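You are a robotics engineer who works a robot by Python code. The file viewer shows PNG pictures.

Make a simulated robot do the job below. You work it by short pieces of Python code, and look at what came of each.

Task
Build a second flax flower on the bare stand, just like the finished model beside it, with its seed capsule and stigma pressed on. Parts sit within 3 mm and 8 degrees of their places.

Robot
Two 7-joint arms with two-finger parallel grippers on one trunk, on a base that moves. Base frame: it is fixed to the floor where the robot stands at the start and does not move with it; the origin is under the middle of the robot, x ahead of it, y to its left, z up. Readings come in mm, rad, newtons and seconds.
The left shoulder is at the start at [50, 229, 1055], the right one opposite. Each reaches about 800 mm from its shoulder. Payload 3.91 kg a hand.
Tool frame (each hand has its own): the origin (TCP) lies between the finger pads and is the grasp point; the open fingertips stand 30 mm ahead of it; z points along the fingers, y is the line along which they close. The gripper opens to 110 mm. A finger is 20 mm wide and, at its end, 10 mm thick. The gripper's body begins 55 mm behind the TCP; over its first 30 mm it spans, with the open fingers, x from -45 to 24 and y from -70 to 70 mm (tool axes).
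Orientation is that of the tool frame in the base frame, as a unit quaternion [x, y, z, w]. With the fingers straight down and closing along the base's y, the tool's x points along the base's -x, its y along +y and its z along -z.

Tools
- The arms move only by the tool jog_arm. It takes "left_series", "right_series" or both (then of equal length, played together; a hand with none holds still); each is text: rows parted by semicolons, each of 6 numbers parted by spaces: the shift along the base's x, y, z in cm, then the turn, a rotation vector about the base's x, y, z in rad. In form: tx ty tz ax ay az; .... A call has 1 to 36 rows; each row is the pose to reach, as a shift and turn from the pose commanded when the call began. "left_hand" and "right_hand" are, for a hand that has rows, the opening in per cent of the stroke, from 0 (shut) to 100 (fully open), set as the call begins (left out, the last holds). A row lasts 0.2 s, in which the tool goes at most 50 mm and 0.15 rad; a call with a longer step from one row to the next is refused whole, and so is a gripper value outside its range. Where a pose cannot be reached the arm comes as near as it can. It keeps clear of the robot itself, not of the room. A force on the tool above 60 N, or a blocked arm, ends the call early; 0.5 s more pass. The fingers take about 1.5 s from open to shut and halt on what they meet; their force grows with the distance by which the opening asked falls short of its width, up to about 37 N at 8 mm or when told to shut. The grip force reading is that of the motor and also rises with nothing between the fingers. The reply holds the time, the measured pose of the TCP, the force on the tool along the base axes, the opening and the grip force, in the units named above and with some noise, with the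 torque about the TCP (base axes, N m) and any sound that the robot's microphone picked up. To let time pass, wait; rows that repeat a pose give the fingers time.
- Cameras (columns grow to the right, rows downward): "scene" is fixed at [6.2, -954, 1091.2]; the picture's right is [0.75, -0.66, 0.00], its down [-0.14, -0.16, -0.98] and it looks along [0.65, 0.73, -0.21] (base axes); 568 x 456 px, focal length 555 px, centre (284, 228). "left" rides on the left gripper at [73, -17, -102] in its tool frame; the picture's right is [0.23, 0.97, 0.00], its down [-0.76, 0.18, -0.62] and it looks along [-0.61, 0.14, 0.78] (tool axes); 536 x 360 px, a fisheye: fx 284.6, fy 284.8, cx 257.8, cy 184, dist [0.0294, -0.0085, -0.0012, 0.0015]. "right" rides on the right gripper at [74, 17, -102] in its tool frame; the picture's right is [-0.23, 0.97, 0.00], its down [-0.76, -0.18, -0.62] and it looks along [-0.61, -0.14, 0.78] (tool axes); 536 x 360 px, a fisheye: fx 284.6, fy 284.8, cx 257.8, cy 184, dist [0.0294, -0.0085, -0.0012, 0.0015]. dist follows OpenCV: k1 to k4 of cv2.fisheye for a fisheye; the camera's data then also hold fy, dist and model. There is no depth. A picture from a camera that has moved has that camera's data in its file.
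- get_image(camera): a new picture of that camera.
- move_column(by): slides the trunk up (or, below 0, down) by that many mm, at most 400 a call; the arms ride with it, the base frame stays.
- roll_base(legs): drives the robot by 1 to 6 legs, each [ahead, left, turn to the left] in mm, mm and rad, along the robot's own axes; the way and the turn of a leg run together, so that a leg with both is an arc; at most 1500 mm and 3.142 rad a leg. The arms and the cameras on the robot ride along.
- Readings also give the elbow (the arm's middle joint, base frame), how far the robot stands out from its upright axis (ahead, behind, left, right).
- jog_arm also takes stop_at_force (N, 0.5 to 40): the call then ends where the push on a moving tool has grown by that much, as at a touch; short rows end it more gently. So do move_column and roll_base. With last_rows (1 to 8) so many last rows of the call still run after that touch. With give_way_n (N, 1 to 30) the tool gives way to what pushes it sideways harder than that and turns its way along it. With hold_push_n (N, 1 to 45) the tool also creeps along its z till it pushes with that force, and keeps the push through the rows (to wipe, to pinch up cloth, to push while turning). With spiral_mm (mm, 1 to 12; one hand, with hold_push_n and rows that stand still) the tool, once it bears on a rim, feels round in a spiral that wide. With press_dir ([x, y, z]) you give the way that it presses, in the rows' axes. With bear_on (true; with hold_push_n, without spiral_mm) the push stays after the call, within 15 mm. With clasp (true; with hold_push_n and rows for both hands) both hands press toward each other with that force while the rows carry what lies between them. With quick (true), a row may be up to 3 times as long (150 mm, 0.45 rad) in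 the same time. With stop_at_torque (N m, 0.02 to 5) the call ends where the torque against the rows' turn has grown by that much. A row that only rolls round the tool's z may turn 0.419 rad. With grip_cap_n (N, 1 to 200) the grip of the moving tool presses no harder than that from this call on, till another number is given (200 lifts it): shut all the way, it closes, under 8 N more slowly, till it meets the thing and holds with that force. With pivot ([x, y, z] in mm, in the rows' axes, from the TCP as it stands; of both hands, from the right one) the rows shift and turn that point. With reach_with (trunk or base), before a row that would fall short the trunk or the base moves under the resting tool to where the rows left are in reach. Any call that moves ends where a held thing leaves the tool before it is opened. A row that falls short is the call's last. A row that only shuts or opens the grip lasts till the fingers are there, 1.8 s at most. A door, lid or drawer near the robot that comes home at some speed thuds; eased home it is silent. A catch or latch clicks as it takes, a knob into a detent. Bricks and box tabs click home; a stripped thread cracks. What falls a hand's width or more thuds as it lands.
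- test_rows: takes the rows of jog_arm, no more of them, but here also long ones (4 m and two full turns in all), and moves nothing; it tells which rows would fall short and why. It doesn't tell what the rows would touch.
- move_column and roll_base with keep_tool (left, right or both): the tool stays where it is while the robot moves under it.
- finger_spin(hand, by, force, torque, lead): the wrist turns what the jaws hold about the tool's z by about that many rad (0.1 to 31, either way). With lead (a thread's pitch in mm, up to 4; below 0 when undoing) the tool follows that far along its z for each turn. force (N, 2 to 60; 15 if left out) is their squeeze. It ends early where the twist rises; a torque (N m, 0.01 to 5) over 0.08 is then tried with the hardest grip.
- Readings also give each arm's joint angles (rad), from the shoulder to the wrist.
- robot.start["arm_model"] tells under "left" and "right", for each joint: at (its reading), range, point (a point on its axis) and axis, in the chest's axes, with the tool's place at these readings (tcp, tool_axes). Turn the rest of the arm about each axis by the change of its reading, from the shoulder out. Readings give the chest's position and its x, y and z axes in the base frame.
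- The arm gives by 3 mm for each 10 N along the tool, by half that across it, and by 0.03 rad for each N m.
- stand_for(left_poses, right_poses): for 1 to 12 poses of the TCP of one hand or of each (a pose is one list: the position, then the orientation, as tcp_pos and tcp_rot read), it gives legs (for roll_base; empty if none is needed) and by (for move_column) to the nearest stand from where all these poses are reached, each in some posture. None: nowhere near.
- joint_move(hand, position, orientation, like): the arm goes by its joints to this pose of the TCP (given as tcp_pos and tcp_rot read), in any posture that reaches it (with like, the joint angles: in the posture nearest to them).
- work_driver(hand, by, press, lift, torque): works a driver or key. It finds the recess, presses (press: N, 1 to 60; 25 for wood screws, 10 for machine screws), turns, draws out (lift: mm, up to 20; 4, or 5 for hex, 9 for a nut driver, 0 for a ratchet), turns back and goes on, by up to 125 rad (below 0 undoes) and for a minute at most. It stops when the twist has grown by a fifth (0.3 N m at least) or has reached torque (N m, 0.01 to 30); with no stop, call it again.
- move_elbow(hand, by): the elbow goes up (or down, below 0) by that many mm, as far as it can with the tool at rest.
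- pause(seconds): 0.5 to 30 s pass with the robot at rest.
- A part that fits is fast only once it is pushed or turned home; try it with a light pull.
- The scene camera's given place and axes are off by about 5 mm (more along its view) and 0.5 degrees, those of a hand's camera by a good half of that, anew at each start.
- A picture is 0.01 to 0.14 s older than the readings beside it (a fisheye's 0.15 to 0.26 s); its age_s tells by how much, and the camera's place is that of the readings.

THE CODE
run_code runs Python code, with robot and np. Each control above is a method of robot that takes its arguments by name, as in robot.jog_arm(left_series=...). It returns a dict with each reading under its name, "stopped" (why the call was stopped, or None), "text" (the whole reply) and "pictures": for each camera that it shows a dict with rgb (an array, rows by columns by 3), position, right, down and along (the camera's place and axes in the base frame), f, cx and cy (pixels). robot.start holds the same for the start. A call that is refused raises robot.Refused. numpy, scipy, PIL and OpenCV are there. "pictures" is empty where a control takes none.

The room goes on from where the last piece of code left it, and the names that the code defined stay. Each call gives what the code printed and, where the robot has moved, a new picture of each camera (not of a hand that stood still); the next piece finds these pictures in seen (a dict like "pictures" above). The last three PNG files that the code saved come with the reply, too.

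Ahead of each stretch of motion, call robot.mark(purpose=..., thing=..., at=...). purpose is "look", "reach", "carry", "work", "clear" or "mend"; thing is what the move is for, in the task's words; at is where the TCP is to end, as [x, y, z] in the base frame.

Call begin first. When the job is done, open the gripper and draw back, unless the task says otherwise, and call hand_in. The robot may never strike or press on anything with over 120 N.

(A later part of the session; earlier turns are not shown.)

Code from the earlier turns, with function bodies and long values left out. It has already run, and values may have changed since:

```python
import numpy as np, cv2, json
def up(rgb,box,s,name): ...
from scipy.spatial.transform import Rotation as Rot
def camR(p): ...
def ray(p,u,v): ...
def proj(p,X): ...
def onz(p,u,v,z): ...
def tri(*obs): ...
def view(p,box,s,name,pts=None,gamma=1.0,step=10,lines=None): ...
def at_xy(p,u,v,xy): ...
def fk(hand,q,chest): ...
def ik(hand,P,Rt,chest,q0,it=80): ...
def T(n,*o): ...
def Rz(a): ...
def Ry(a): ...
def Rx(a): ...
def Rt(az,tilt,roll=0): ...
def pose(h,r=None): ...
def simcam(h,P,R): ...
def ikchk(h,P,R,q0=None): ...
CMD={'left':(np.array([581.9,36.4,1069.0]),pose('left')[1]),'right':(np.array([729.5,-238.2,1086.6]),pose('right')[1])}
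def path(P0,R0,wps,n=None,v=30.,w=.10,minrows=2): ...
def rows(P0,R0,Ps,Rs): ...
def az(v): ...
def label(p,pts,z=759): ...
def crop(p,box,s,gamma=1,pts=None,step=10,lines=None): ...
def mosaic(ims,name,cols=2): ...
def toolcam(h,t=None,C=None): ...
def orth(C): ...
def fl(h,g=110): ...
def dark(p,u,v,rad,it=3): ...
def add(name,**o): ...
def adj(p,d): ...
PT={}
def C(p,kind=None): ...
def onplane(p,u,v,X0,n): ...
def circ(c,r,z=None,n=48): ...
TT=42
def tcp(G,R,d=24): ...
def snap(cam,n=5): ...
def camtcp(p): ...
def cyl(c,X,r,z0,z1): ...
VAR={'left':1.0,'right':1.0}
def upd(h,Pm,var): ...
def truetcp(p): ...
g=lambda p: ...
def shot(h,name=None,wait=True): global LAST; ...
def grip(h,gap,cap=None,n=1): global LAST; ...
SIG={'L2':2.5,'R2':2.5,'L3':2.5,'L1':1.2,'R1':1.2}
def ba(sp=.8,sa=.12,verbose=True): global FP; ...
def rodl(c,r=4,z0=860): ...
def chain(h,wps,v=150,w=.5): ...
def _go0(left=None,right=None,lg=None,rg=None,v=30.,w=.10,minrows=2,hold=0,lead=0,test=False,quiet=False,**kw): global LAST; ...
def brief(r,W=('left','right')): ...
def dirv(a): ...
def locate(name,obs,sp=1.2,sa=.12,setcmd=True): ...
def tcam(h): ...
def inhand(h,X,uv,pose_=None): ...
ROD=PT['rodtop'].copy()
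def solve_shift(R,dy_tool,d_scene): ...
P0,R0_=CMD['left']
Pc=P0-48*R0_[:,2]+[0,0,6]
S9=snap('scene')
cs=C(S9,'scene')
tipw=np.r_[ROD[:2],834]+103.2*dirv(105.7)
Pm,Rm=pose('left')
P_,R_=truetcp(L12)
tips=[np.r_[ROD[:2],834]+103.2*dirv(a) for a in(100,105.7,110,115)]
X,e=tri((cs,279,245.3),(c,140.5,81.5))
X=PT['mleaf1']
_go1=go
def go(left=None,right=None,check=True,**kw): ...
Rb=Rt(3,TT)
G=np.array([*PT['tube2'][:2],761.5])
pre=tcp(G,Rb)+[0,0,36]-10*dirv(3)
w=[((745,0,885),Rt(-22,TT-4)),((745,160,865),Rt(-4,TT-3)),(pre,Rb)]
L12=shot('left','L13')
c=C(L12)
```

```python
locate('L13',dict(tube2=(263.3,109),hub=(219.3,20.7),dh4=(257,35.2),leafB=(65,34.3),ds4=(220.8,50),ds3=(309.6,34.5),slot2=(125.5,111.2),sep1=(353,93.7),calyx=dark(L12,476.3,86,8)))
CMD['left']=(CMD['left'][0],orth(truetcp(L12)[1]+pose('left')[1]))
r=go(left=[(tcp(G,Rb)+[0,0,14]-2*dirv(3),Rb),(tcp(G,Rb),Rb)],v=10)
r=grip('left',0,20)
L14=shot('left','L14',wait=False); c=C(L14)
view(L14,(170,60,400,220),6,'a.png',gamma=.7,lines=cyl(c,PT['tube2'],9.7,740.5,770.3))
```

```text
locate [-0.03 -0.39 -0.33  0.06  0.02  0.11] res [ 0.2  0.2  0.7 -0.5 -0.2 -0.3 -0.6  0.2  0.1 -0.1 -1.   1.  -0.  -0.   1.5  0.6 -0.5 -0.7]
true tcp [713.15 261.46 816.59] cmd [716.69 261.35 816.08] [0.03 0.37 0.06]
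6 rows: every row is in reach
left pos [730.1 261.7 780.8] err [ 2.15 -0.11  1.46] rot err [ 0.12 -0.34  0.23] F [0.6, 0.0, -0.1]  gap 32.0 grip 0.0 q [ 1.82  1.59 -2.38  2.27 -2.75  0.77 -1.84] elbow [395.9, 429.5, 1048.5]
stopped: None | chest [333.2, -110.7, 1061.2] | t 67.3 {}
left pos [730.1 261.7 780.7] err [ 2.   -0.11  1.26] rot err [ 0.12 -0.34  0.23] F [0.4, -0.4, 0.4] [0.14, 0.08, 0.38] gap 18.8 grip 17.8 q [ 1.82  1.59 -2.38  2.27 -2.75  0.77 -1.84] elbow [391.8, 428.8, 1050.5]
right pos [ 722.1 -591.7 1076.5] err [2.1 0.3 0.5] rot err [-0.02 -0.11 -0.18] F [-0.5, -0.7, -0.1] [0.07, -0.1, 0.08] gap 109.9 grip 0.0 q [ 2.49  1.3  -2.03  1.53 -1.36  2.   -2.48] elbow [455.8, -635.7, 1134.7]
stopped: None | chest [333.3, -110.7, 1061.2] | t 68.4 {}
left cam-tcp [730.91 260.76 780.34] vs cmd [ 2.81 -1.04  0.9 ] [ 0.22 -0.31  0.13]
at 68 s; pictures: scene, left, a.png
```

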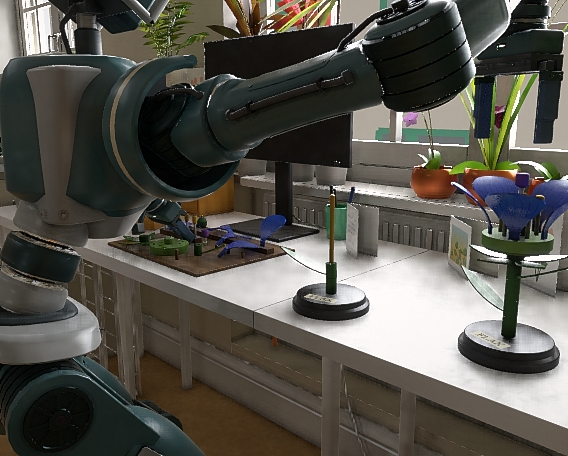

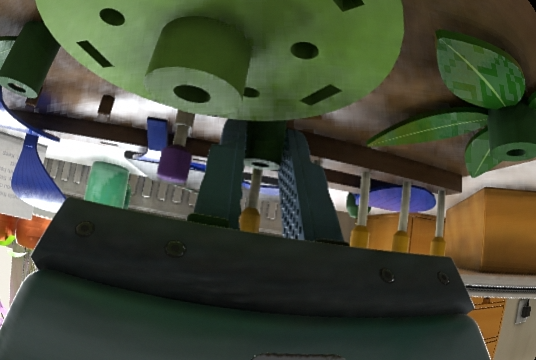

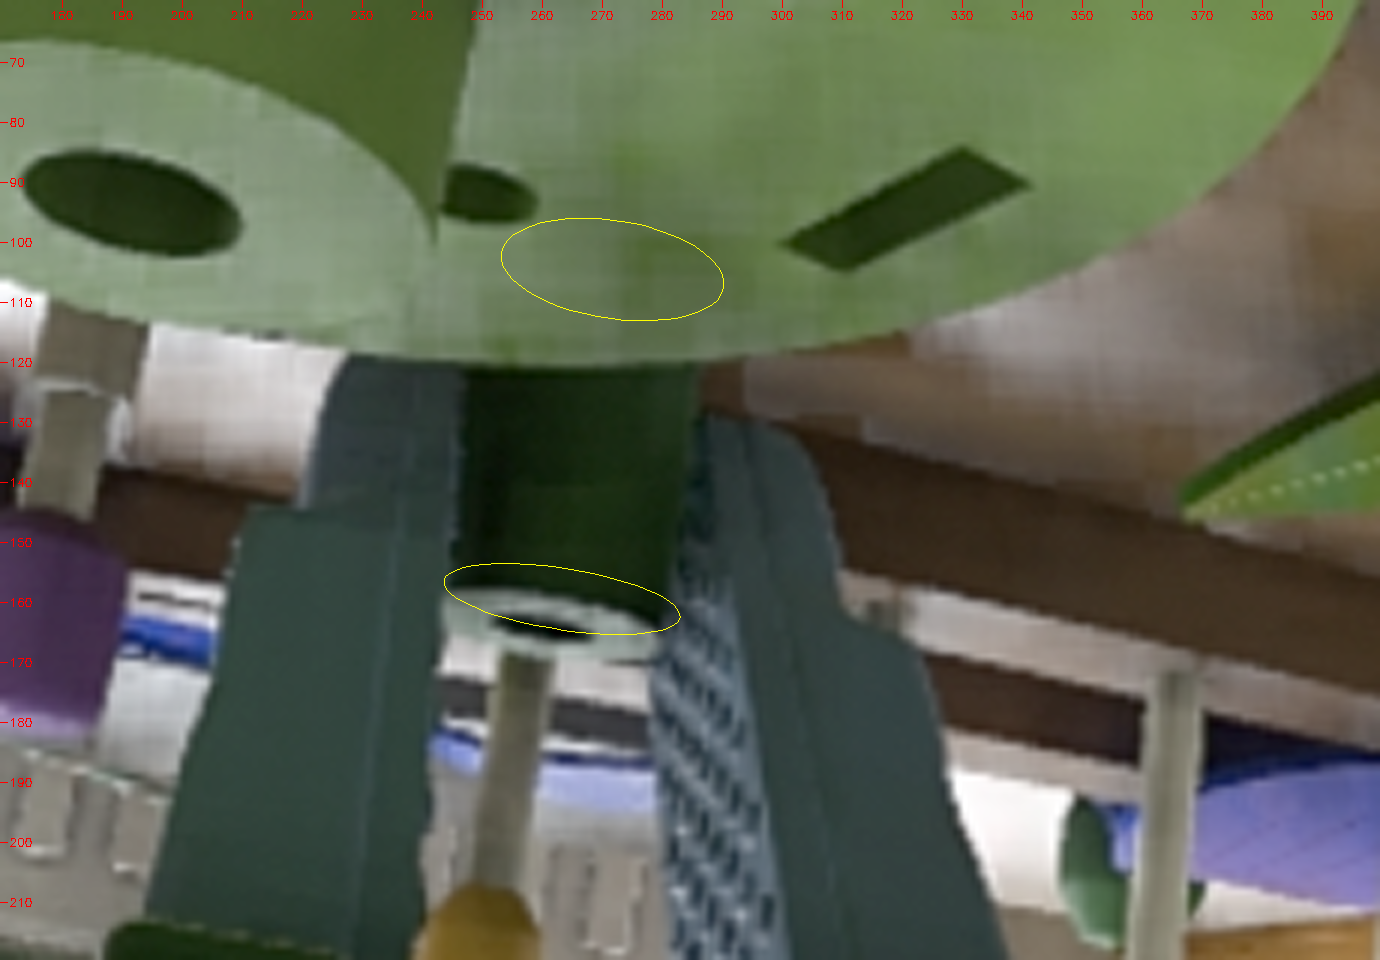

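```python
locate('L14',dict(hub=(191.5,93.3),ds3=(320.5,94.7),dh3=dark(L14,304,50,20),dh1=dark(L14,112,16,17),sep1=(366,144.5),calyx=dark(L14,515,152,12)),sp=1.5)
INH=inhand('left',PT['tube2'],(260.2,164.2),truetcp(L14))
CMD['left']=(CMD['left'][0],Ry(-.15)@CMD['left'][1])
def rodmeas(p,v0=20,v1=85,u0=245,u1=305):
    im=p['rgb'].astype(float); y=(im[...,0]-im[...,2]); out=[]
    for v in range(v0,v1):
        w=y[v,u0:u1]; m=w>25
        if m.sum()<5: continue
        b=im[v,u0:u1,2]; i=np.where(m)[0]; a0,a1=max(i[0]-4,0),min(i[-1]+5,len(b)-1)
        L=b[a0]; Rr=b[a1]; mid=(i[0]+i[-1])//2
        lo=b[i[0]+2]; hi=b[i[-1]-2]
        el=a0-.5+np.clip((b[a0:i[0]+2]-lo)/(L-lo+1e-6),0,1).sum()
        er=a1+.5-np.clip((b[i[-1]-1:a1+1]-hi)/(Rr-hi+1e-6),0,1).sum()
        out.append((v,u0+(el+er)/2,er-el))
    return np.array(out)
def rodoff(p,h,INH,R,**k):
    o=rodmeas(p,**k); t=tcam(h); upv=R.T@[0,0,1]; res=[]
    for v,u,w in o:
        d=ray(t,u,v); n=np.cross(d,upv); n/=np.linalg.norm(n)
        res.append(np.dot(t['position']-INH,n)/n[1])
    res=np.array(res); print('rod offset along tool y: top rows',np.median(res[-15:]),'lower rows',np.median(res[:15]),'width',o[-15:,2].mean()); return np.median(res[-25:])
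P0,R0_=CMD['left']; Rs=Rt(-45,TT); P=ROD+[0,0,30+10]-Rs@INH
robot.mark(purpose="carry",thing="second plain stem piece onto the rod",at=list(P-[0,0,135]))
w=[(P0+[-1,0,30],R0_),(P0+[8,-30,100],Rt(2,TT)),((770,20,945),Rt(-20,TT)),(P+[6,60,8],Rt(-41,TT)),(P,Rs)]
r=go(left=w)
def rodcheck(name,h=30):
    p=shot('left',name); S=snap('scene',8); c=C(p); cs=C(S,'scene')
    P6,R6=truetcp(p); tt=P6+R6@INH; print('tube top',tt,'rod-tube',(ROD-tt))
    dy=rodoff(p,'left',INH,CMD['left'][1])
    view(p,(200,0,340,200),5,'a.png',gamma=.7,lines=cyl(c,tt,9.7,tt[2]-h,tt[2])+rodl(c))
    view(S,(315,170,350,210),24,'b.png',gamma=.6,step=2); return p,S,dy
L15,S10,dy=rodcheck('L15')
```

```text
locate [ 1.05 -0.91 -1.15 -0.04 -0.05 -0.05] res [ 3.1 -1.2 -1.1  1.4  0.  -1.5 -0.9  1.   2.1 -0.8 -0.4  1.7]
true tcp [729.41 261.48 779.4 ] cmd [728.1  261.81 779.44] [ 0.27 -0.26  0.16]
in hand [-5.34  0.33 15.87] -> [-5.54  0.28 15.74]
25 rows: every row is in reach
left pos [ 698.3 -277.   986.6] err [ 1.53 -0.2  -0.17] rot err [ 0.04 -0.1   0.2 ] F [-0.5, -0.3, -0.1]  gap 18.8 grip 17.5 q [ 1.95  0.01 -1.64  1.91 -1.95  1.11 -1.83] elbow [670.8, 101.2, 1174.8]
stopped: None | chest [335.1, -110.2, 1060.2] | t 73.8 {}
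left cam-tcp [ 698.28 -276.63  987.35] vs cmd [1.41 0.19 0.6 ] [-0.02 -0.15  0.04]
tube top [ 708.87 -286.79  979.39] rod-tube [ -1.54  -0.18 -40.61]
rod offset along tool y: top rows -1.7333566346974076 lower rows -1.704340649419347 width 14.128644153719815
at 74 s; pictures: scene, left, a.png, b.png
```

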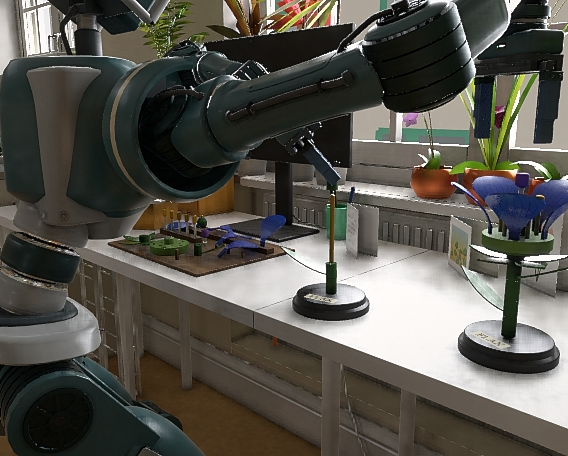

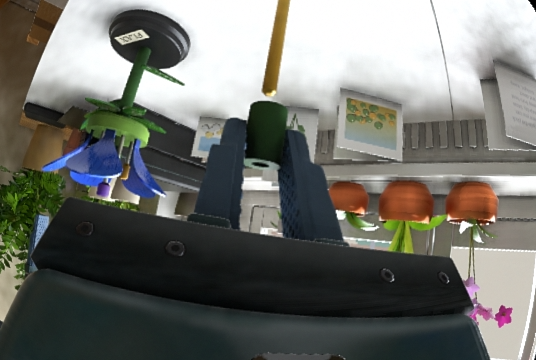

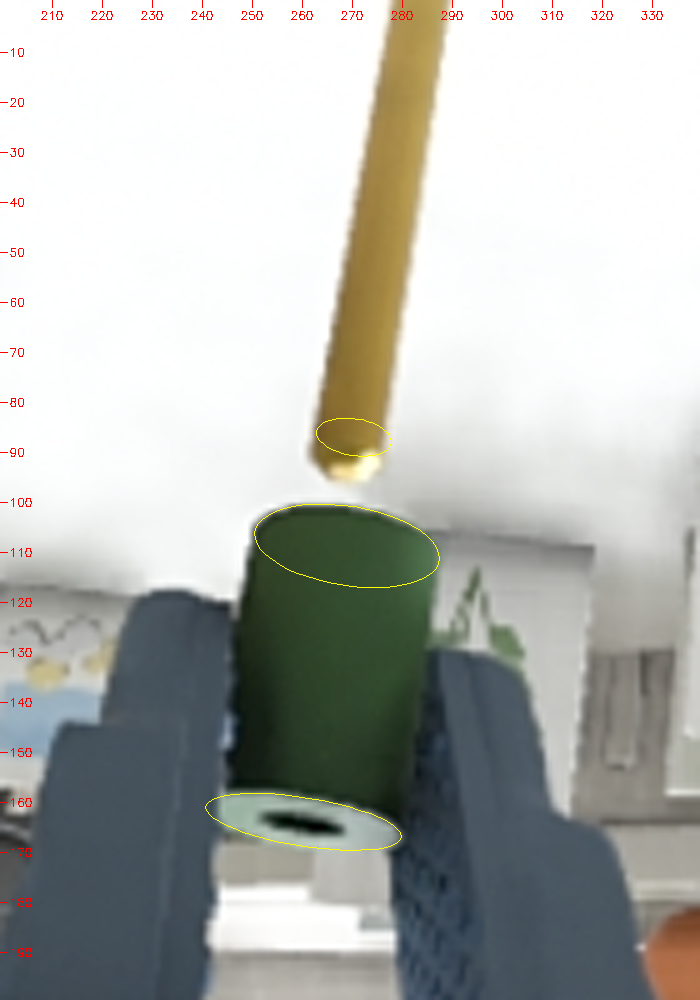

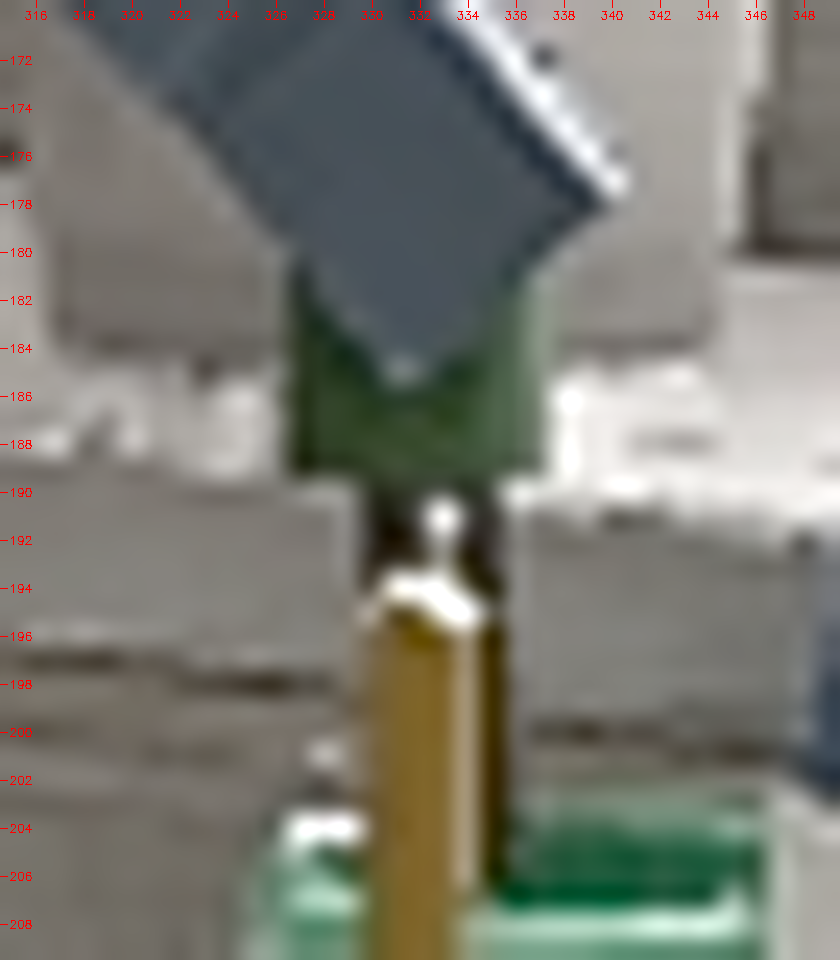

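```python
def thread(sh,total,first=40,last=9):
    P0,R0_=CMD['left']; P1=P0+sh
    r=go(left=[(P1+[0,0,-5],R0_),(P1+[0,0,-first],R0_)],v=5,stop_at_force=4)
    if not r['stopped'] and total-first-6>1:
        P0,R0_=CMD['left']; r=go(left=[(P0+[0,0,-(total-first-6)],R0_)],v=8,stop_at_force=5)
    if not r['stopped']:
        P0,R0_=CMD['left']; r=go(left=[(P0+[0,0,-last],R0_)],v=1.6,stop_at_force=2.5)
    return r
sh=solve_shift(CMD['left'][1],-1.7,.2); print(sh)
r=thread(sh,978.5-845,last=11)
L16=shot('left'); P7,R7=truetcp(L16); print('tube top',P7+R7@INH); S8=snap('scene')
mosaic([crop(L16,(200,0,500,200),3,gamma=.6),crop(S8,(260,220,370,325),8,gamma=.6)],'b.png')
```

```text
[-1.09 -1.32  0.  ]
10 rows: every row is in reach
left pos [ 697.5 -277.2  948.1] err [1.71 0.93 1.34] rot err [-0.24 -0.31 -0.02] F [-0.2, -1.5, -0.7]  gap 18.8 grip 17.7 q [ 1.89 -0.01 -1.71  1.93 -2.06  1.08 -1.76] elbow [678.0, 97.3, 1154.8]
stopped: None | chest [335.1, -110.3, 1060.2] | t 76.7 {}
14 rows: every row is in reach
left pos [ 697.6 -277.1  860.7] err [1.68 0.96 1.34] rot err [ 0.04 -0.1   0.2 ] F [-0.5, 1.1, 0.0]  gap 18.8 grip 18.0 q [ 1.73 -0.05 -1.88  1.92 -2.32  1.04 -1.64] elbow [687.4, 83.9, 1101.0]
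stopped: None | chest [335.1, -110.2, 1060.2] | t 80.6 {}
9 rows: every row is in reach
left pos [ 698.3 -277.9  853.9] err [0. 0. 0.] rot err [0. 0. 0.] F [0.1, 0.2, 1.0]  gap 18.8 grip 17.7 q [ 1.71 -0.06 -1.89  1.91 -2.34  1.04 -1.63] elbow [691.0, 83.1, 1095.7]
stopped: stopped in row 8 (left hand): the force on the tool changed by as much as was asked; the commanded pose now lies on the row's line, as far along as the tool got | chest [335.0, -110.2, 1060.1] | t 82.7 {}
cmd now [ 696.06 -277.98  853.9 ]
left cam-tcp [ 698.62 -277.83  854.71] vs cmd [2.56 0.15 0.81] [ 0.03 -0.04  0.02]
tube top [ 709.18 -287.99  846.72]
at 83 s; pictures: scene, left, b.png
```

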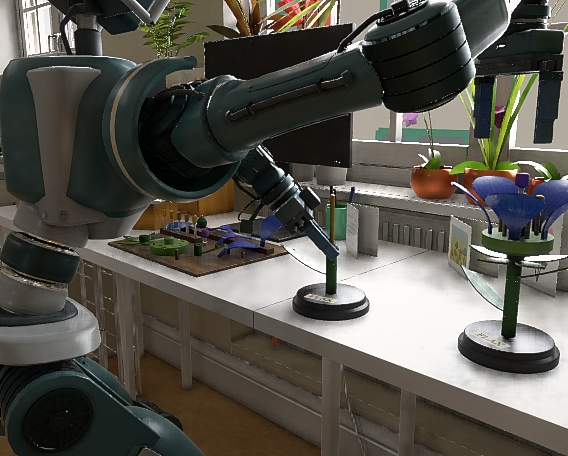

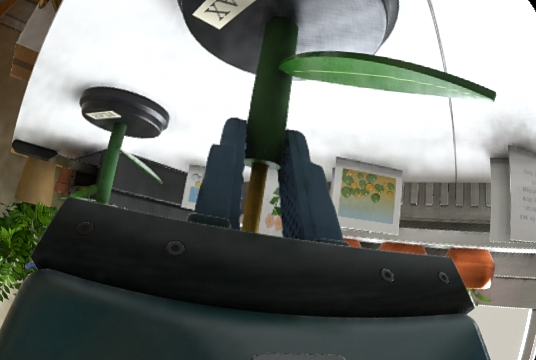

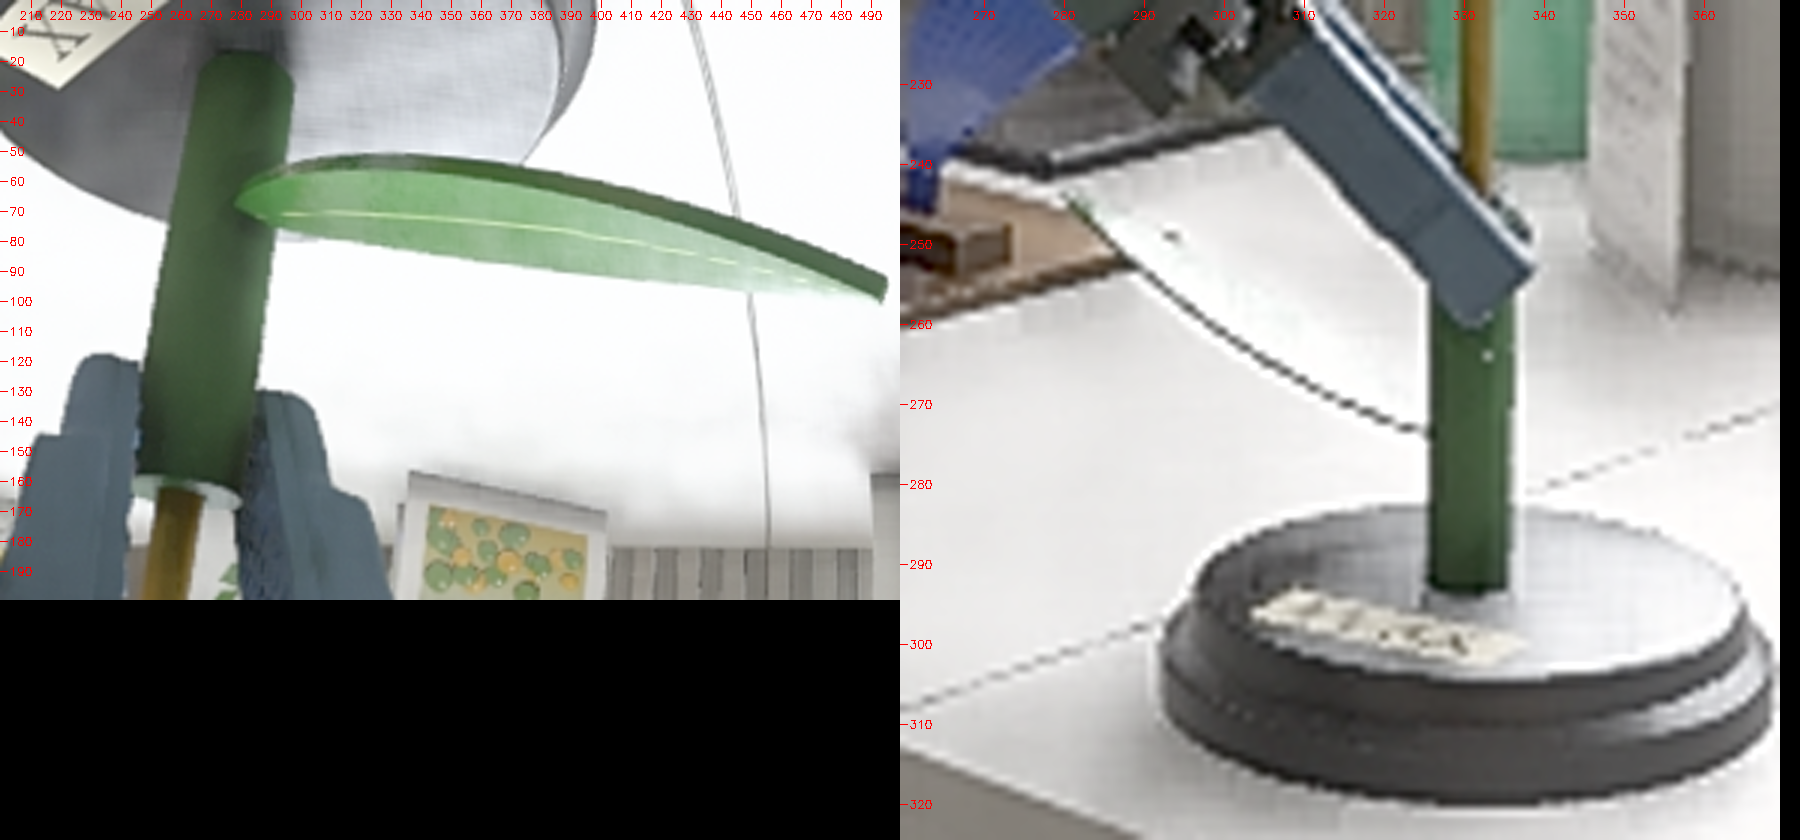

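```python
X,e=tri((C(L16,'left'),494.5,97),(C(S8,'scene'),280.3,244.3)); ax=P7+R7@INH; print('leaf1',X,e,az(X-ax),np.linalg.norm((X-ax)[:2]))
P0,R0_=CMD['left']
Pc=P0-42*R0_[:,2]
robot.mark(purpose="clear",thing="second plain stem piece",at=list(Pc))
r=go(left=[(Pc,R0_)],lg=32,lead=2,v=20)
AZB=-47; Rb=Rt(AZB,TT); G=np.array([*PT['leafB'][:2],759.5]); pre=tcp(G,Rb)+[0,0,36]-8*dirv(AZB)
w=[((700,-170,900),Rt(-45,TT-2)),((735,0,880),Rt(-45,TT-5)),((720,130,850),Rt(-47,TT-3)),(pre,Rb)]
robot.mark(purpose="reach",thing="upper leaf piece",at=list(tcp(G,Rb)))
r=go(left=w,w=.12)
L17=shot('left','L17'); c=C(L17)
for n in('leafB','leafBtip','hub','dh4','dh5','dh1','ds5','ds1','stigma','slot2','bcNR','bcFR'): print(n,proj(c,PT[n]))
view(L17,(60,0,480,200),3,'a.png',gamma=.7,lines=cyl(c,PT['leafB'],9.7,742,768))
```

```text
leaf1 [ 672.81 -189.48  837.87] [8.75 1.23] 110.26535876128801 105.01219385068568
4 rows: every row is in reach
left pos [ 677.1 -258.3  884.1] err [ 0.91 -0.19 -1.01] rot err [-0.01 -0.2   0.22] F [-0.5, 0.3, 0.1]  gap 32.0 grip 0.0 q [ 1.78 -0.   -1.83  2.04 -2.28  1.1  -1.6 ] elbow [690.8, 97.9, 1119.9]
stopped: None | chest [335.1, -110.2, 1060.2] | t 85.0 {}
18 rows: left hand would fall short: row 15, 16, 17, 18 (row 15: joint 3, 7 at its end (1 is at the shoulder); short by 9.0 mm and 0.0 rad; another posture of the arm reaches the last pose; with reach_with the robot looks for a place from which the rows are in reach)
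Traceback (most recent call last):
  File "code42", line 10, in <module>
    r=go(left=w,w=.12)
  File "code38", line 8, in go
    if 'every row' not in t: raise RuntimeError('not in reach')
                             ^^^^^^^^^^^^^^^^^^^^^^^^^^^^^^^^^^
RuntimeError: not in reach
at 85 s; pictures: scene, left
```

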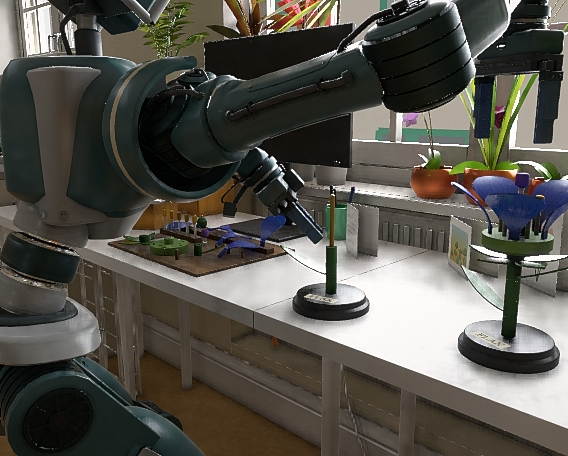

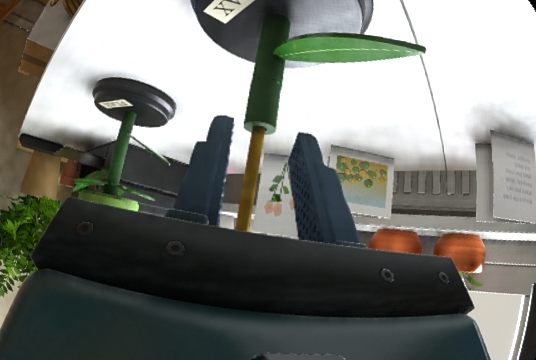

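```python
P0,R0_=CMD['left']
for AZB,t2 in((-47,25),(-40,25),(-40,20),(-47,15),(-35,25)):
    Rb=Rt(AZB,t2); Pb=tcp(G,Rb); Rs=Rt(AZB+12.4,t2); Ps=tcp([*ROD[:2],970],Rs)
    w=[((700,-170,905),Rt(-44,35)),((720,20,880),Rt(AZB,t2)),(Pb+[0,0,36],Rb),(Pb,Rb),(Pb+[0,0,60],Rb),((720,-80,960),Rb),(Ps,Rs),(Ps-[0,0,110],Rs)]
    print(AZB,t2,chain('left',w))
```

```text
-47 25 left hand would fall short: row 14, 15, 17, 18 (row 14: joint 3, 7 at its end (1 is at the shoulder); short by 7.0 mm and 0.0 rad; another posture of the arm reaches the last pose; with reach_with the robot looks for a place from which the rows are in reach)
-40 25 every row is in reach
-40 20 every row is in reach
-47 15 every row is in reach
-35 25 every row is in reach
at 85 s; pictures: scene
```

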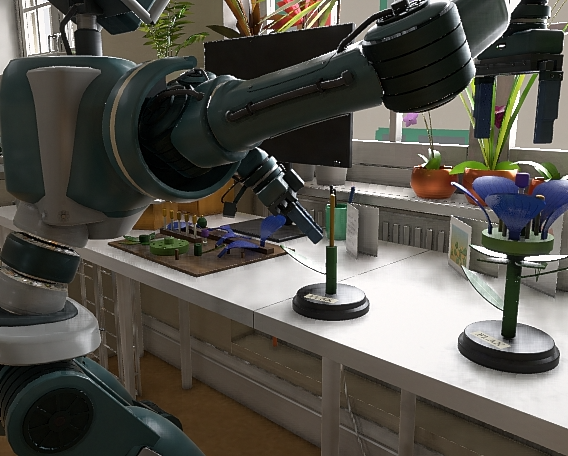

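```python
AZB=-38; T2=25; Rb=Rt(AZB,T2); G=np.array([*PT['leafB'][:2],761.]); pre=tcp(G,Rb)+[0,0,36]-4*dirv(AZB)
w=[((700,-170,905),Rt(-44,36)),((715,20,880),Rt(AZB-2,T2+2)),(pre+[3,-25,20],Rb),(pre,Rb)]
r=go(left=w,w=.12)
L17=shot('left','L17'); c=C(L17)
for n in('leafB','leafBtip','hub','dh4','dh5','dh1','ds5','ds1','stigma','slot2','bcNR','bcFR'): print(n,proj(c,PT[n]))
view(L17,(60,0,500,200),3,'a.png',gamma=.7,lines=cyl(c,PT['leafB'],9.7,742,768))
```

```text
18 rows: every row is in reach
left pos [695.5 161.8 818.6] err [-0.3   0.64 -0.15] rot err [-0.1  -0.13 -0.02] F [-0.2, -0.8, 0.7]  gap 32.0 grip 0.0 q [ 1.88  1.46 -2.18  2.34 -1.88  0.9  -2.86] elbow [433.2, 427.1, 1067.0]
stopped: None | chest [333.5, -110.9, 1061.3] | t 89.0 {}
left cam-tcp [697.97 161.52 819.15] vs cmd [2.22 0.24 0.43] [-0.06 -0.12  0.03]
leafB [262.97 105.59]
leafBtip [137.55 164.03]
hub [399.2   29.27]
dh4 [426.69  42.14]
dh5 [369.79  54.22]
dh1 [334.41  12.91]
ds5 [325.18  50.73]
ds1 [324.03 -33.06]
stigma [394.44 166.58]
slot2 [324.24 186.16]
bcNR [54.44 51.98]
bcFR [254.63 211.33]
at 90 s; pictures: scene, left, a.png
```

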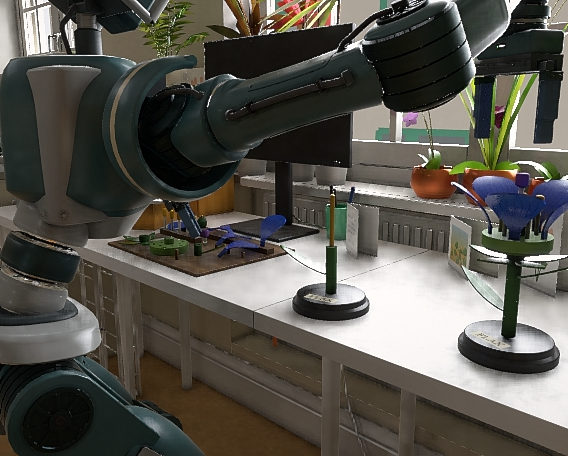

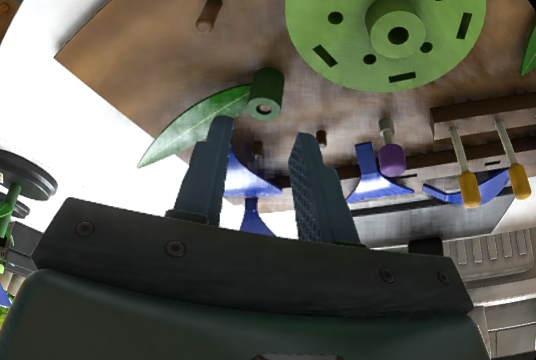

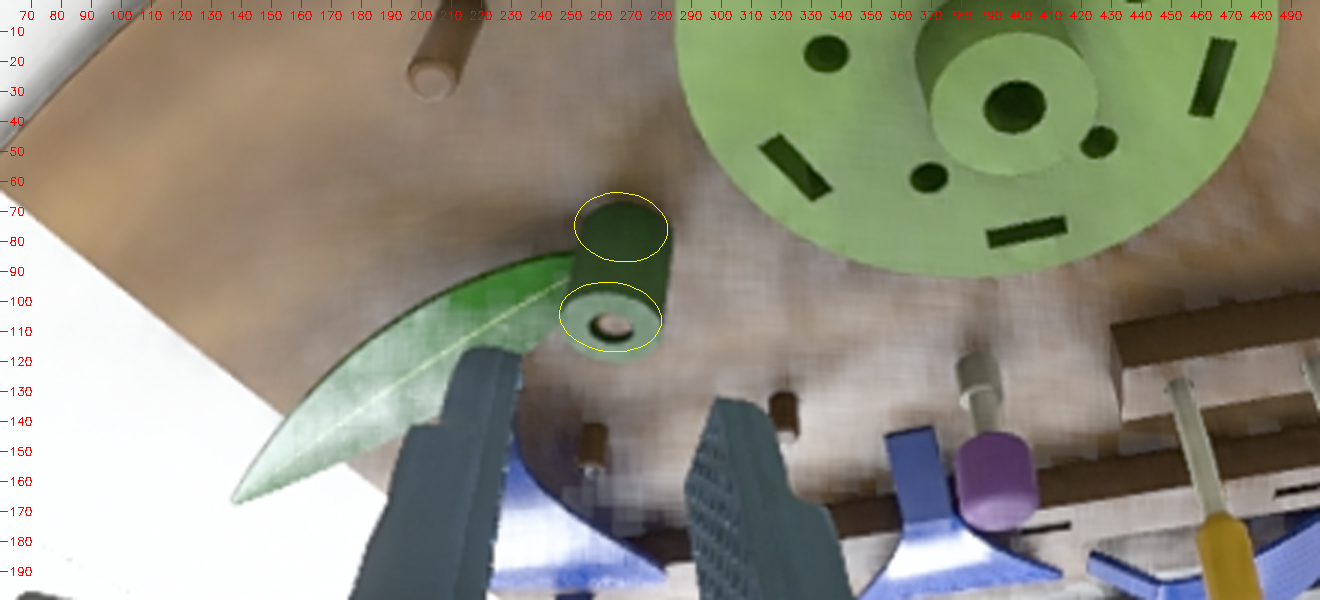

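```python
SIG['L14']=1.6;SIG['L17']=1.6;SIG['L13']=1.3;SIG['L8']=1.3;SIG['L4']=1.3
locate('L17',dict(leafB=(263.3,108.7),leafBtip=(137,167.3),hub=(398,35.2),dh4=(425.8,47),dh5=(369.4,58.7),dh1=(335,17.3),ds5=(324.8,55.5),ds4=(402,77),ds3=(464,25.5)),sp=1.6)
ba(sp=1.2,verbose=True)
CMD['left']=(truetcp(L17)[0],CMD['left'][1]); print(CMD['left'][0])
azB=az(PT['leafBtip']-PT['leafB']); print(PT['leafB'],PT['leafBtip'],azB,np.linalg.norm((PT['leafBtip']-PT['leafB'])[:2]))
G=np.array([*PT['leafB'][:2],761.])
r=go(left=[(tcp(G,Rb)+[0,0,14]-1*dirv(AZB),Rb),(tcp(G,Rb),Rb)],v=10)
r=grip('left',0,20)
L18=shot('left','L18',wait=False); c=C(L18)
view(L18,(100,20,500,240),3,'a.png',gamma=.7,lines=cyl(c,PT['leafB'],9.7,742,768),step=20)
```

```text
locate [-0.18 -1.79 -1.08 -0.06 -0.1  -0.  ] res [-0.5  0.7  0.8 -0.5  0.6 -0.6  0.2 -0.3 -0.2 -0.  -0.9  0.6 -0.  -0.3  0.3 -0.4  0.1  0.7]
true tcp [696.28 162.26 817.92] cmd [695.74 161.28 818.72] [ 0.02 -0.08  0.11]
S rms 0.18 [] 
L0 rms 0.08 [] [ 0.07  0.52 -0.2   0.05 -0.01  0.04]
L1 rms 0.15 [] [-0.55  0.46 -0.02 -0.06  0.06  0.08]
L2 rms 0.17 [] [-0.39 -0.95  0.7  -0.02  0.12  0.04]
R0 rms 0.22 [] [ 0.31 -0.36  0.35  0.01 -0.   -0.12]
R1 rms 0.16 [] [ 0.06  0.18 -0.21  0.01  0.    0.  ]
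R2 rms 0.01 [] [-0.24  1.29  0.28  0.05  0.01 -0.01]
L3 rms 0.15 [] [-0.81  2.63  1.53 -0.34  0.11 -0.34]
L4 rms 0.1 [] [-0.2  -0.03 -0.04  0.07  0.04 -0.06]
L8 rms 0.19 [] [ 0.08  0.09  0.36 -0.04 -0.02  0.03]
L13 rms 0.3 [('calyx', [-0.1, -1.0])] [-0.55 -0.16 -0.09  0.1  -0.01  0.12]
L14 rms 0.19 [] [ 0.76 -0.73 -0.34 -0.09 -0.1  -0.15]
L17 rms 0.11 [] [-0.34 -1.26 -1.05 -0.03 -0.05  0.06]
{'scene': array([-1.44,  1.46,  2.26, -0.06,  0.04, -0.16]), 'left': array([-1.  , -0.18,  2.65, -0.11,  0.07,  0.09]), 'right': array([ 1.35, -0.23, -1.08,  0.18, -0.08,  0.19])} [ 0.69 -0.23 -0.33] 50.250264207202406
[696.45 161.93 818.48]
[707.08 152.33 768.22] [711.8   48.25 786.12] -87.4041950492265 104.18607106563893
5 rows: every row is in reach
left pos [700.1 159.  784. ] err [1.01 0.42 1.25] rot err [-0.04 -0.15  0.21] F [-0.6, -0.2, -0.1]  gap 32.0 grip 0.1 q [ 1.81  1.4  -2.23  2.3  -1.99  0.81 -2.79] elbow [451.1, 421.6, 1059.2]
stopped: None | chest [334.4, -110.8, 1056.8] | t 90.8 {}
left pos [700.8 159.  784.3] err [1.64 0.39 1.46] rot err [-0.04 -0.15  0.21] F [1.0, -0.1, 0.7] [-0.18, -0.1, 0.16] gap 19.0 grip 17.8 q [ 1.81  1.4  -2.23  2.3  -1.98  0.81 -2.8 ] elbow [451.1, 421.6, 1059.2]
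right pos [ 722.  -591.7 1076.5] err [2.  0.3 0.5] rot err [-0.02 -0.11 -0.18] F [-0.3, 0.3, 0.0] [-0.07, -0.06, -0.05] gap 109.9 grip 0.1 q [ 2.49  1.29 -2.03  1.52 -1.35  2.02 -2.48] elbow [455.9, -633.5, 1131.3]
stopped: None | chest [334.5, -110.8, 1056.9] | t 91.9 {}
left cam-tcp [699.67 159.44 783.87] vs cmd [0.51 0.83 1.03] [-0.07 -0.07 -0.01]
at 92 s; pictures: scene, left, a.png
```

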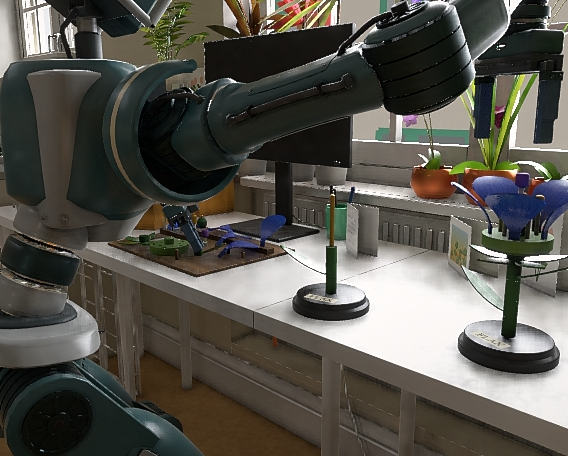

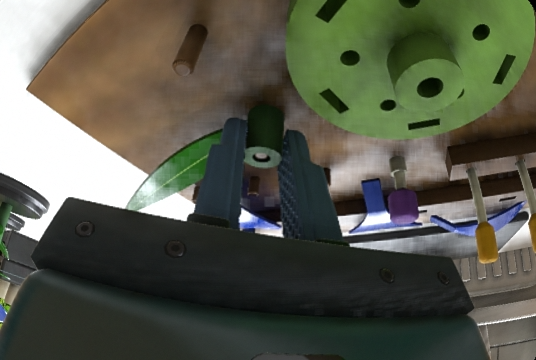

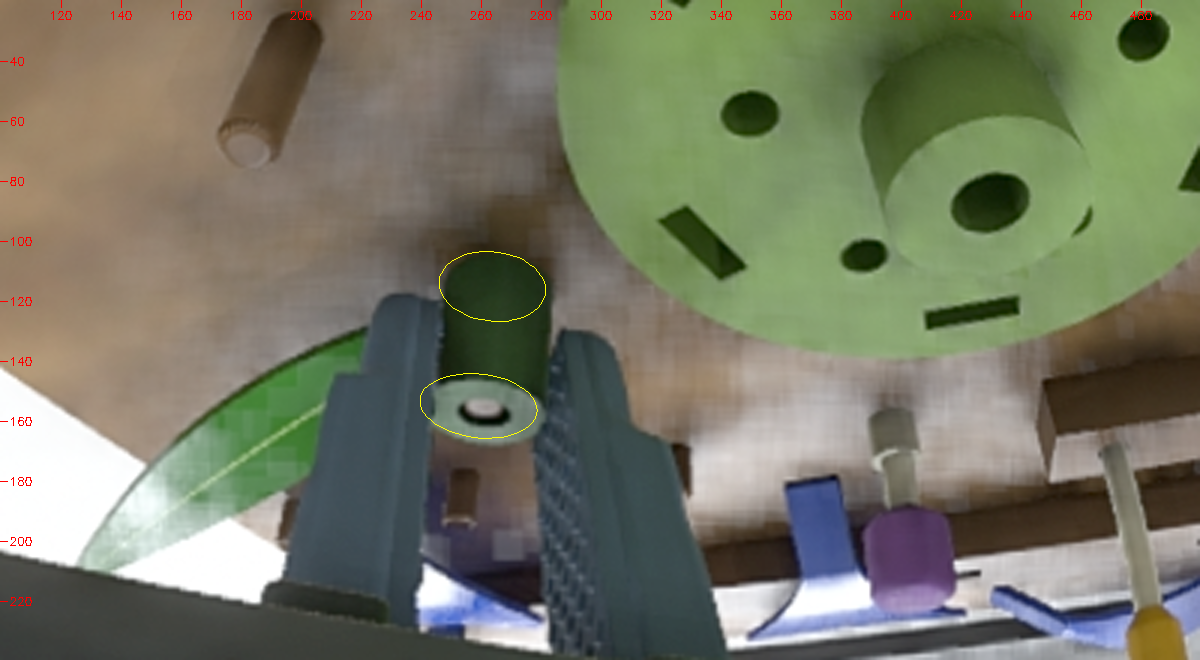

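```python
locate('L18',dict(hub=(429.8,87),dh1=(349.6,57.5),dh5=(387.7,104.7),dh3=(480.7,32),ds5=(333.7,100.3),ds4=(423.6,123.7)),sp=1.5)
c=C(L18); INH=inhand('left',PT['leafB'],(261,156.7),truetcp(L18))
def leafl(X,a,z0): 
    rr=np.linspace(10,104,12); return np.array([np.r_[X[:2],z0]+r*dirv(a)+[0,0,4.0+.22*(r-10)+.0022*(r-10)**2] for r in rr])
mosaic([crop(L17,(110,70,270,190),5,lines=[proj(C(L17),leafl(PT['leafB'],azB+k,742)) for k in(0,)]),crop(L18,(110,110,270,230),5,lines=[proj(c,leafl(PT['leafB'],azB+k,742)) for k in(0,)])],'c.png')
ROD=PT['rodtop'].copy(); print(ROD)
P0,R0_=CMD['left']; azs=AZB+(-73.7-azB); Rs=Rt(azs,T2); P=ROD+[0,0,26+10]-Rs@INH; print(azs)
robot.mark(purpose="carry",thing="upper leaf piece onto the rod",at=list(P-[0,0,104]))
r=go(left=[(P0+[0,0,33],R0_)],v=9,stop_at_force=8)
assert not r['stopped']
w=[(P0+[10,-35,120],Rt(AZB+2,T2)),((720,-90,990),Rt(-30,T2)),(P+[2,45,8],Rs),(P,Rs)]
r=go(left=w)
L19,S10,dy=rodcheck('L19',26)
```

```text
locate [-0.17 -0.85  1.03  0.02 -0.03  0.03] res [-0.3  0.   0.1 -0.1  0.   0.  -0.1 -0.2  0.2  0.3  0.1 -0. ]
true tcp [700.07 159.   782.69] cmd [699.16 158.61 782.84] [-0.09 -0.07  0.03]
in hand [-2.57 -0.94 17.19] -> [-2.16 -0.12 17.32]
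[ 706.97 -286.87  939.2 ]
-24.2958049507735
6 rows: every row is in reach
left pos [699.2 159.7 817.1] err [-0.87  0.7   1.41] rot err [-0.04 -0.15  0.21] F [0.1, -0.5, 0.0]  gap 19.0 grip 17.9 q [ 1.87  1.44 -2.17  2.34 -1.88  0.91 -2.84] elbow [442.3, 421.8, 1063.3]
stopped: None | chest [334.4, -110.8, 1056.9] | t 93.7 {}
21 rows: every row is in reach
left pos [ 696.7 -283.7  990. ] err [-1.86 -0.76  0.02] rot err [ 0.05 -0.3   0.31] F [0.4, -0.3, 0.9]  gap 19.0 grip 17.8 q [ 2.12 -0.18 -1.68  1.61 -1.47  1.27 -1.75] elbow [644.0, 46.1, 1213.6]
stopped: None | chest [334.4, -111.1, 1057.1] | t 98.2 {}
left cam-tcp [ 697.68 -283.62  989.71] vs cmd [-0.75 -0.62 -0.27] [-0.01 -0.33  0.29]
tube top [ 706.18 -287.51  974.98] rod-tube [  0.78   0.64 -35.78]
rod offset along tool y: top rows 0.977432094977984 lower rows 1.2607410453330432 width 11.939987280905452
at 99 s; pictures: scene, left, c.png, a.png, b.png
```

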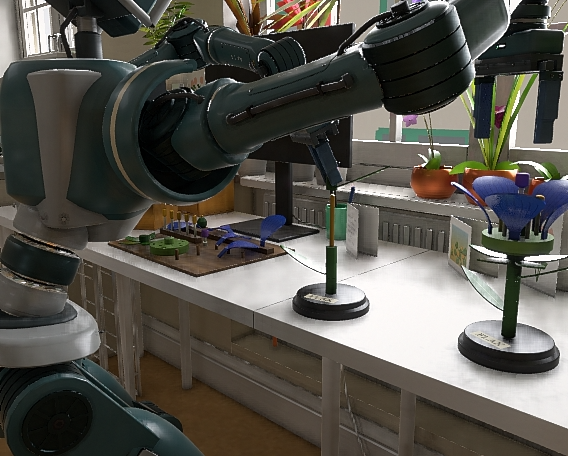

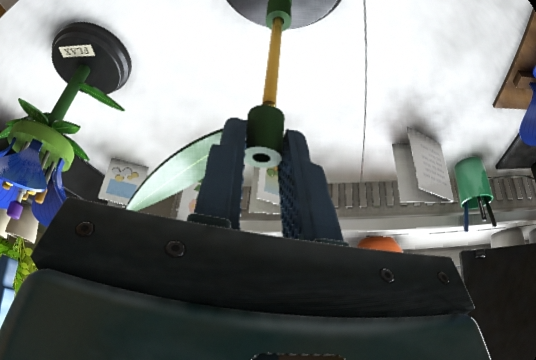

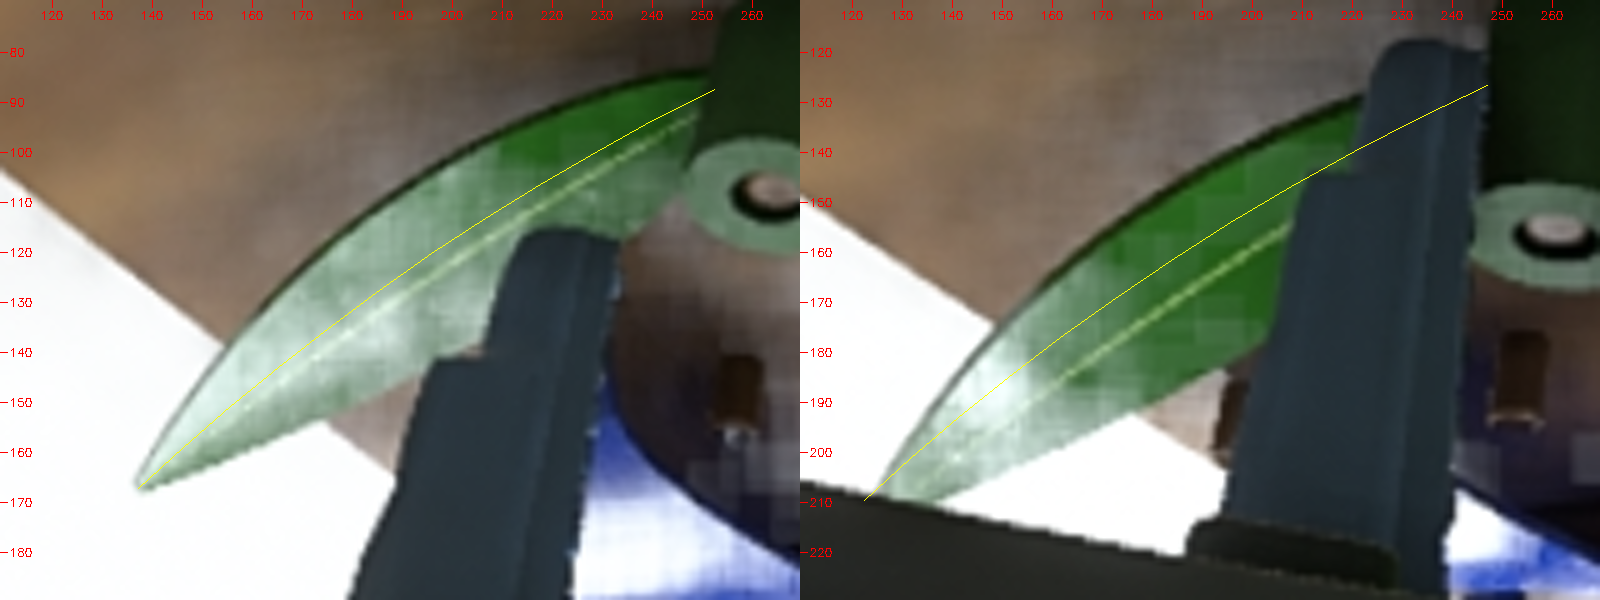

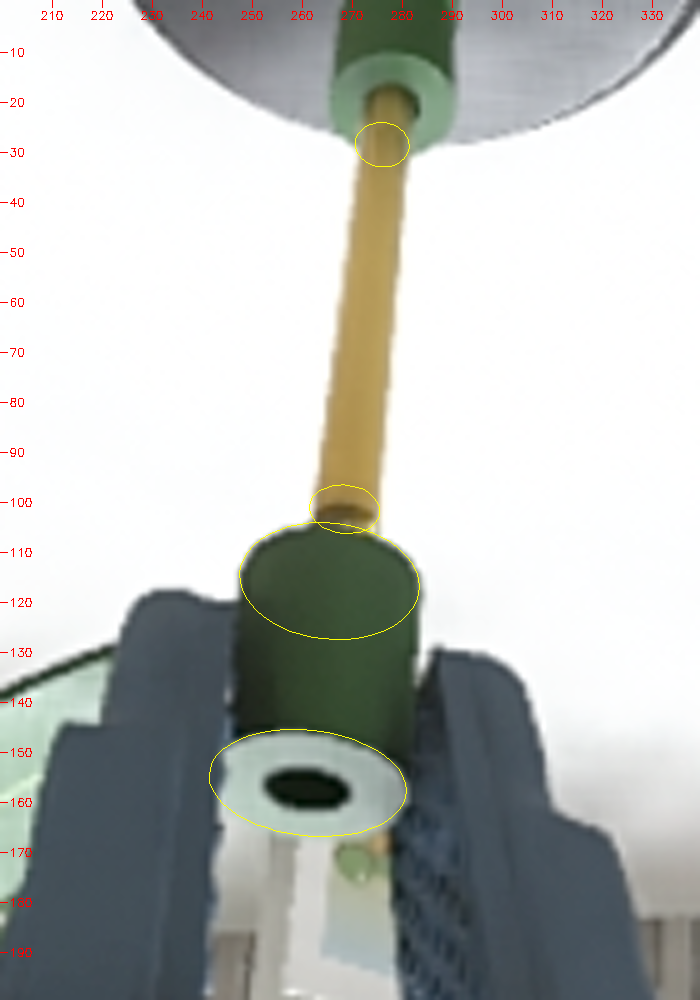

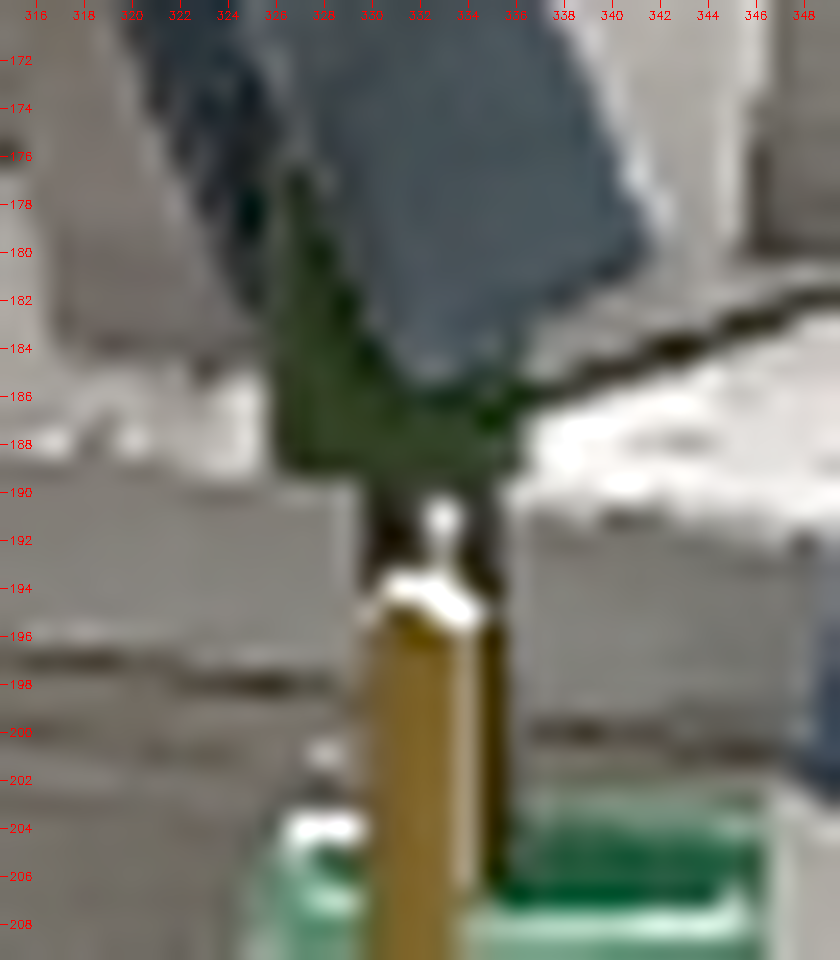

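```python
c=C(L17); n=np.cross(dirv(azB),[0,0,1]); prof=[]
for uv in[(248,93.5),(230,103.2),(210,115.3),(190,129),(170,142.5),(152,155.5),(137,167.3)]:
    X=onplane(c,*uv,PT['leafB'],n)-PT['leafB']; prof.append((np.linalg.norm(X[:2]),X[2]))
prof=np.array(prof); print(prof.T)
P6,R6=truetcp(L19); tt=P6+R6@INH; c=C(L19); cs=C(S10,'scene')
ln=lambda a:np.array([tt+r*dirv(a)+[0,0,z] for r,z in prof])
view(L19,(110,110,230,220),9,'a.png',lines=[proj(c,ln(a)) for a in(-76,-73,-70,-67)])
view(S10,(325,155,400,195),16,'b.png',gamma=.6,pts=[proj(cs,ln(a)[-1]) for a in(-76,-73,-70,-67)])
```

```text
[[ 12.59  25.54  40.5   56.1   73.09  89.57 104.25]
 [-17.69 -14.09  -8.94  -2.31   4.2   11.04  17.9 ]]
at 99 s; pictures: a.png, b.png
```

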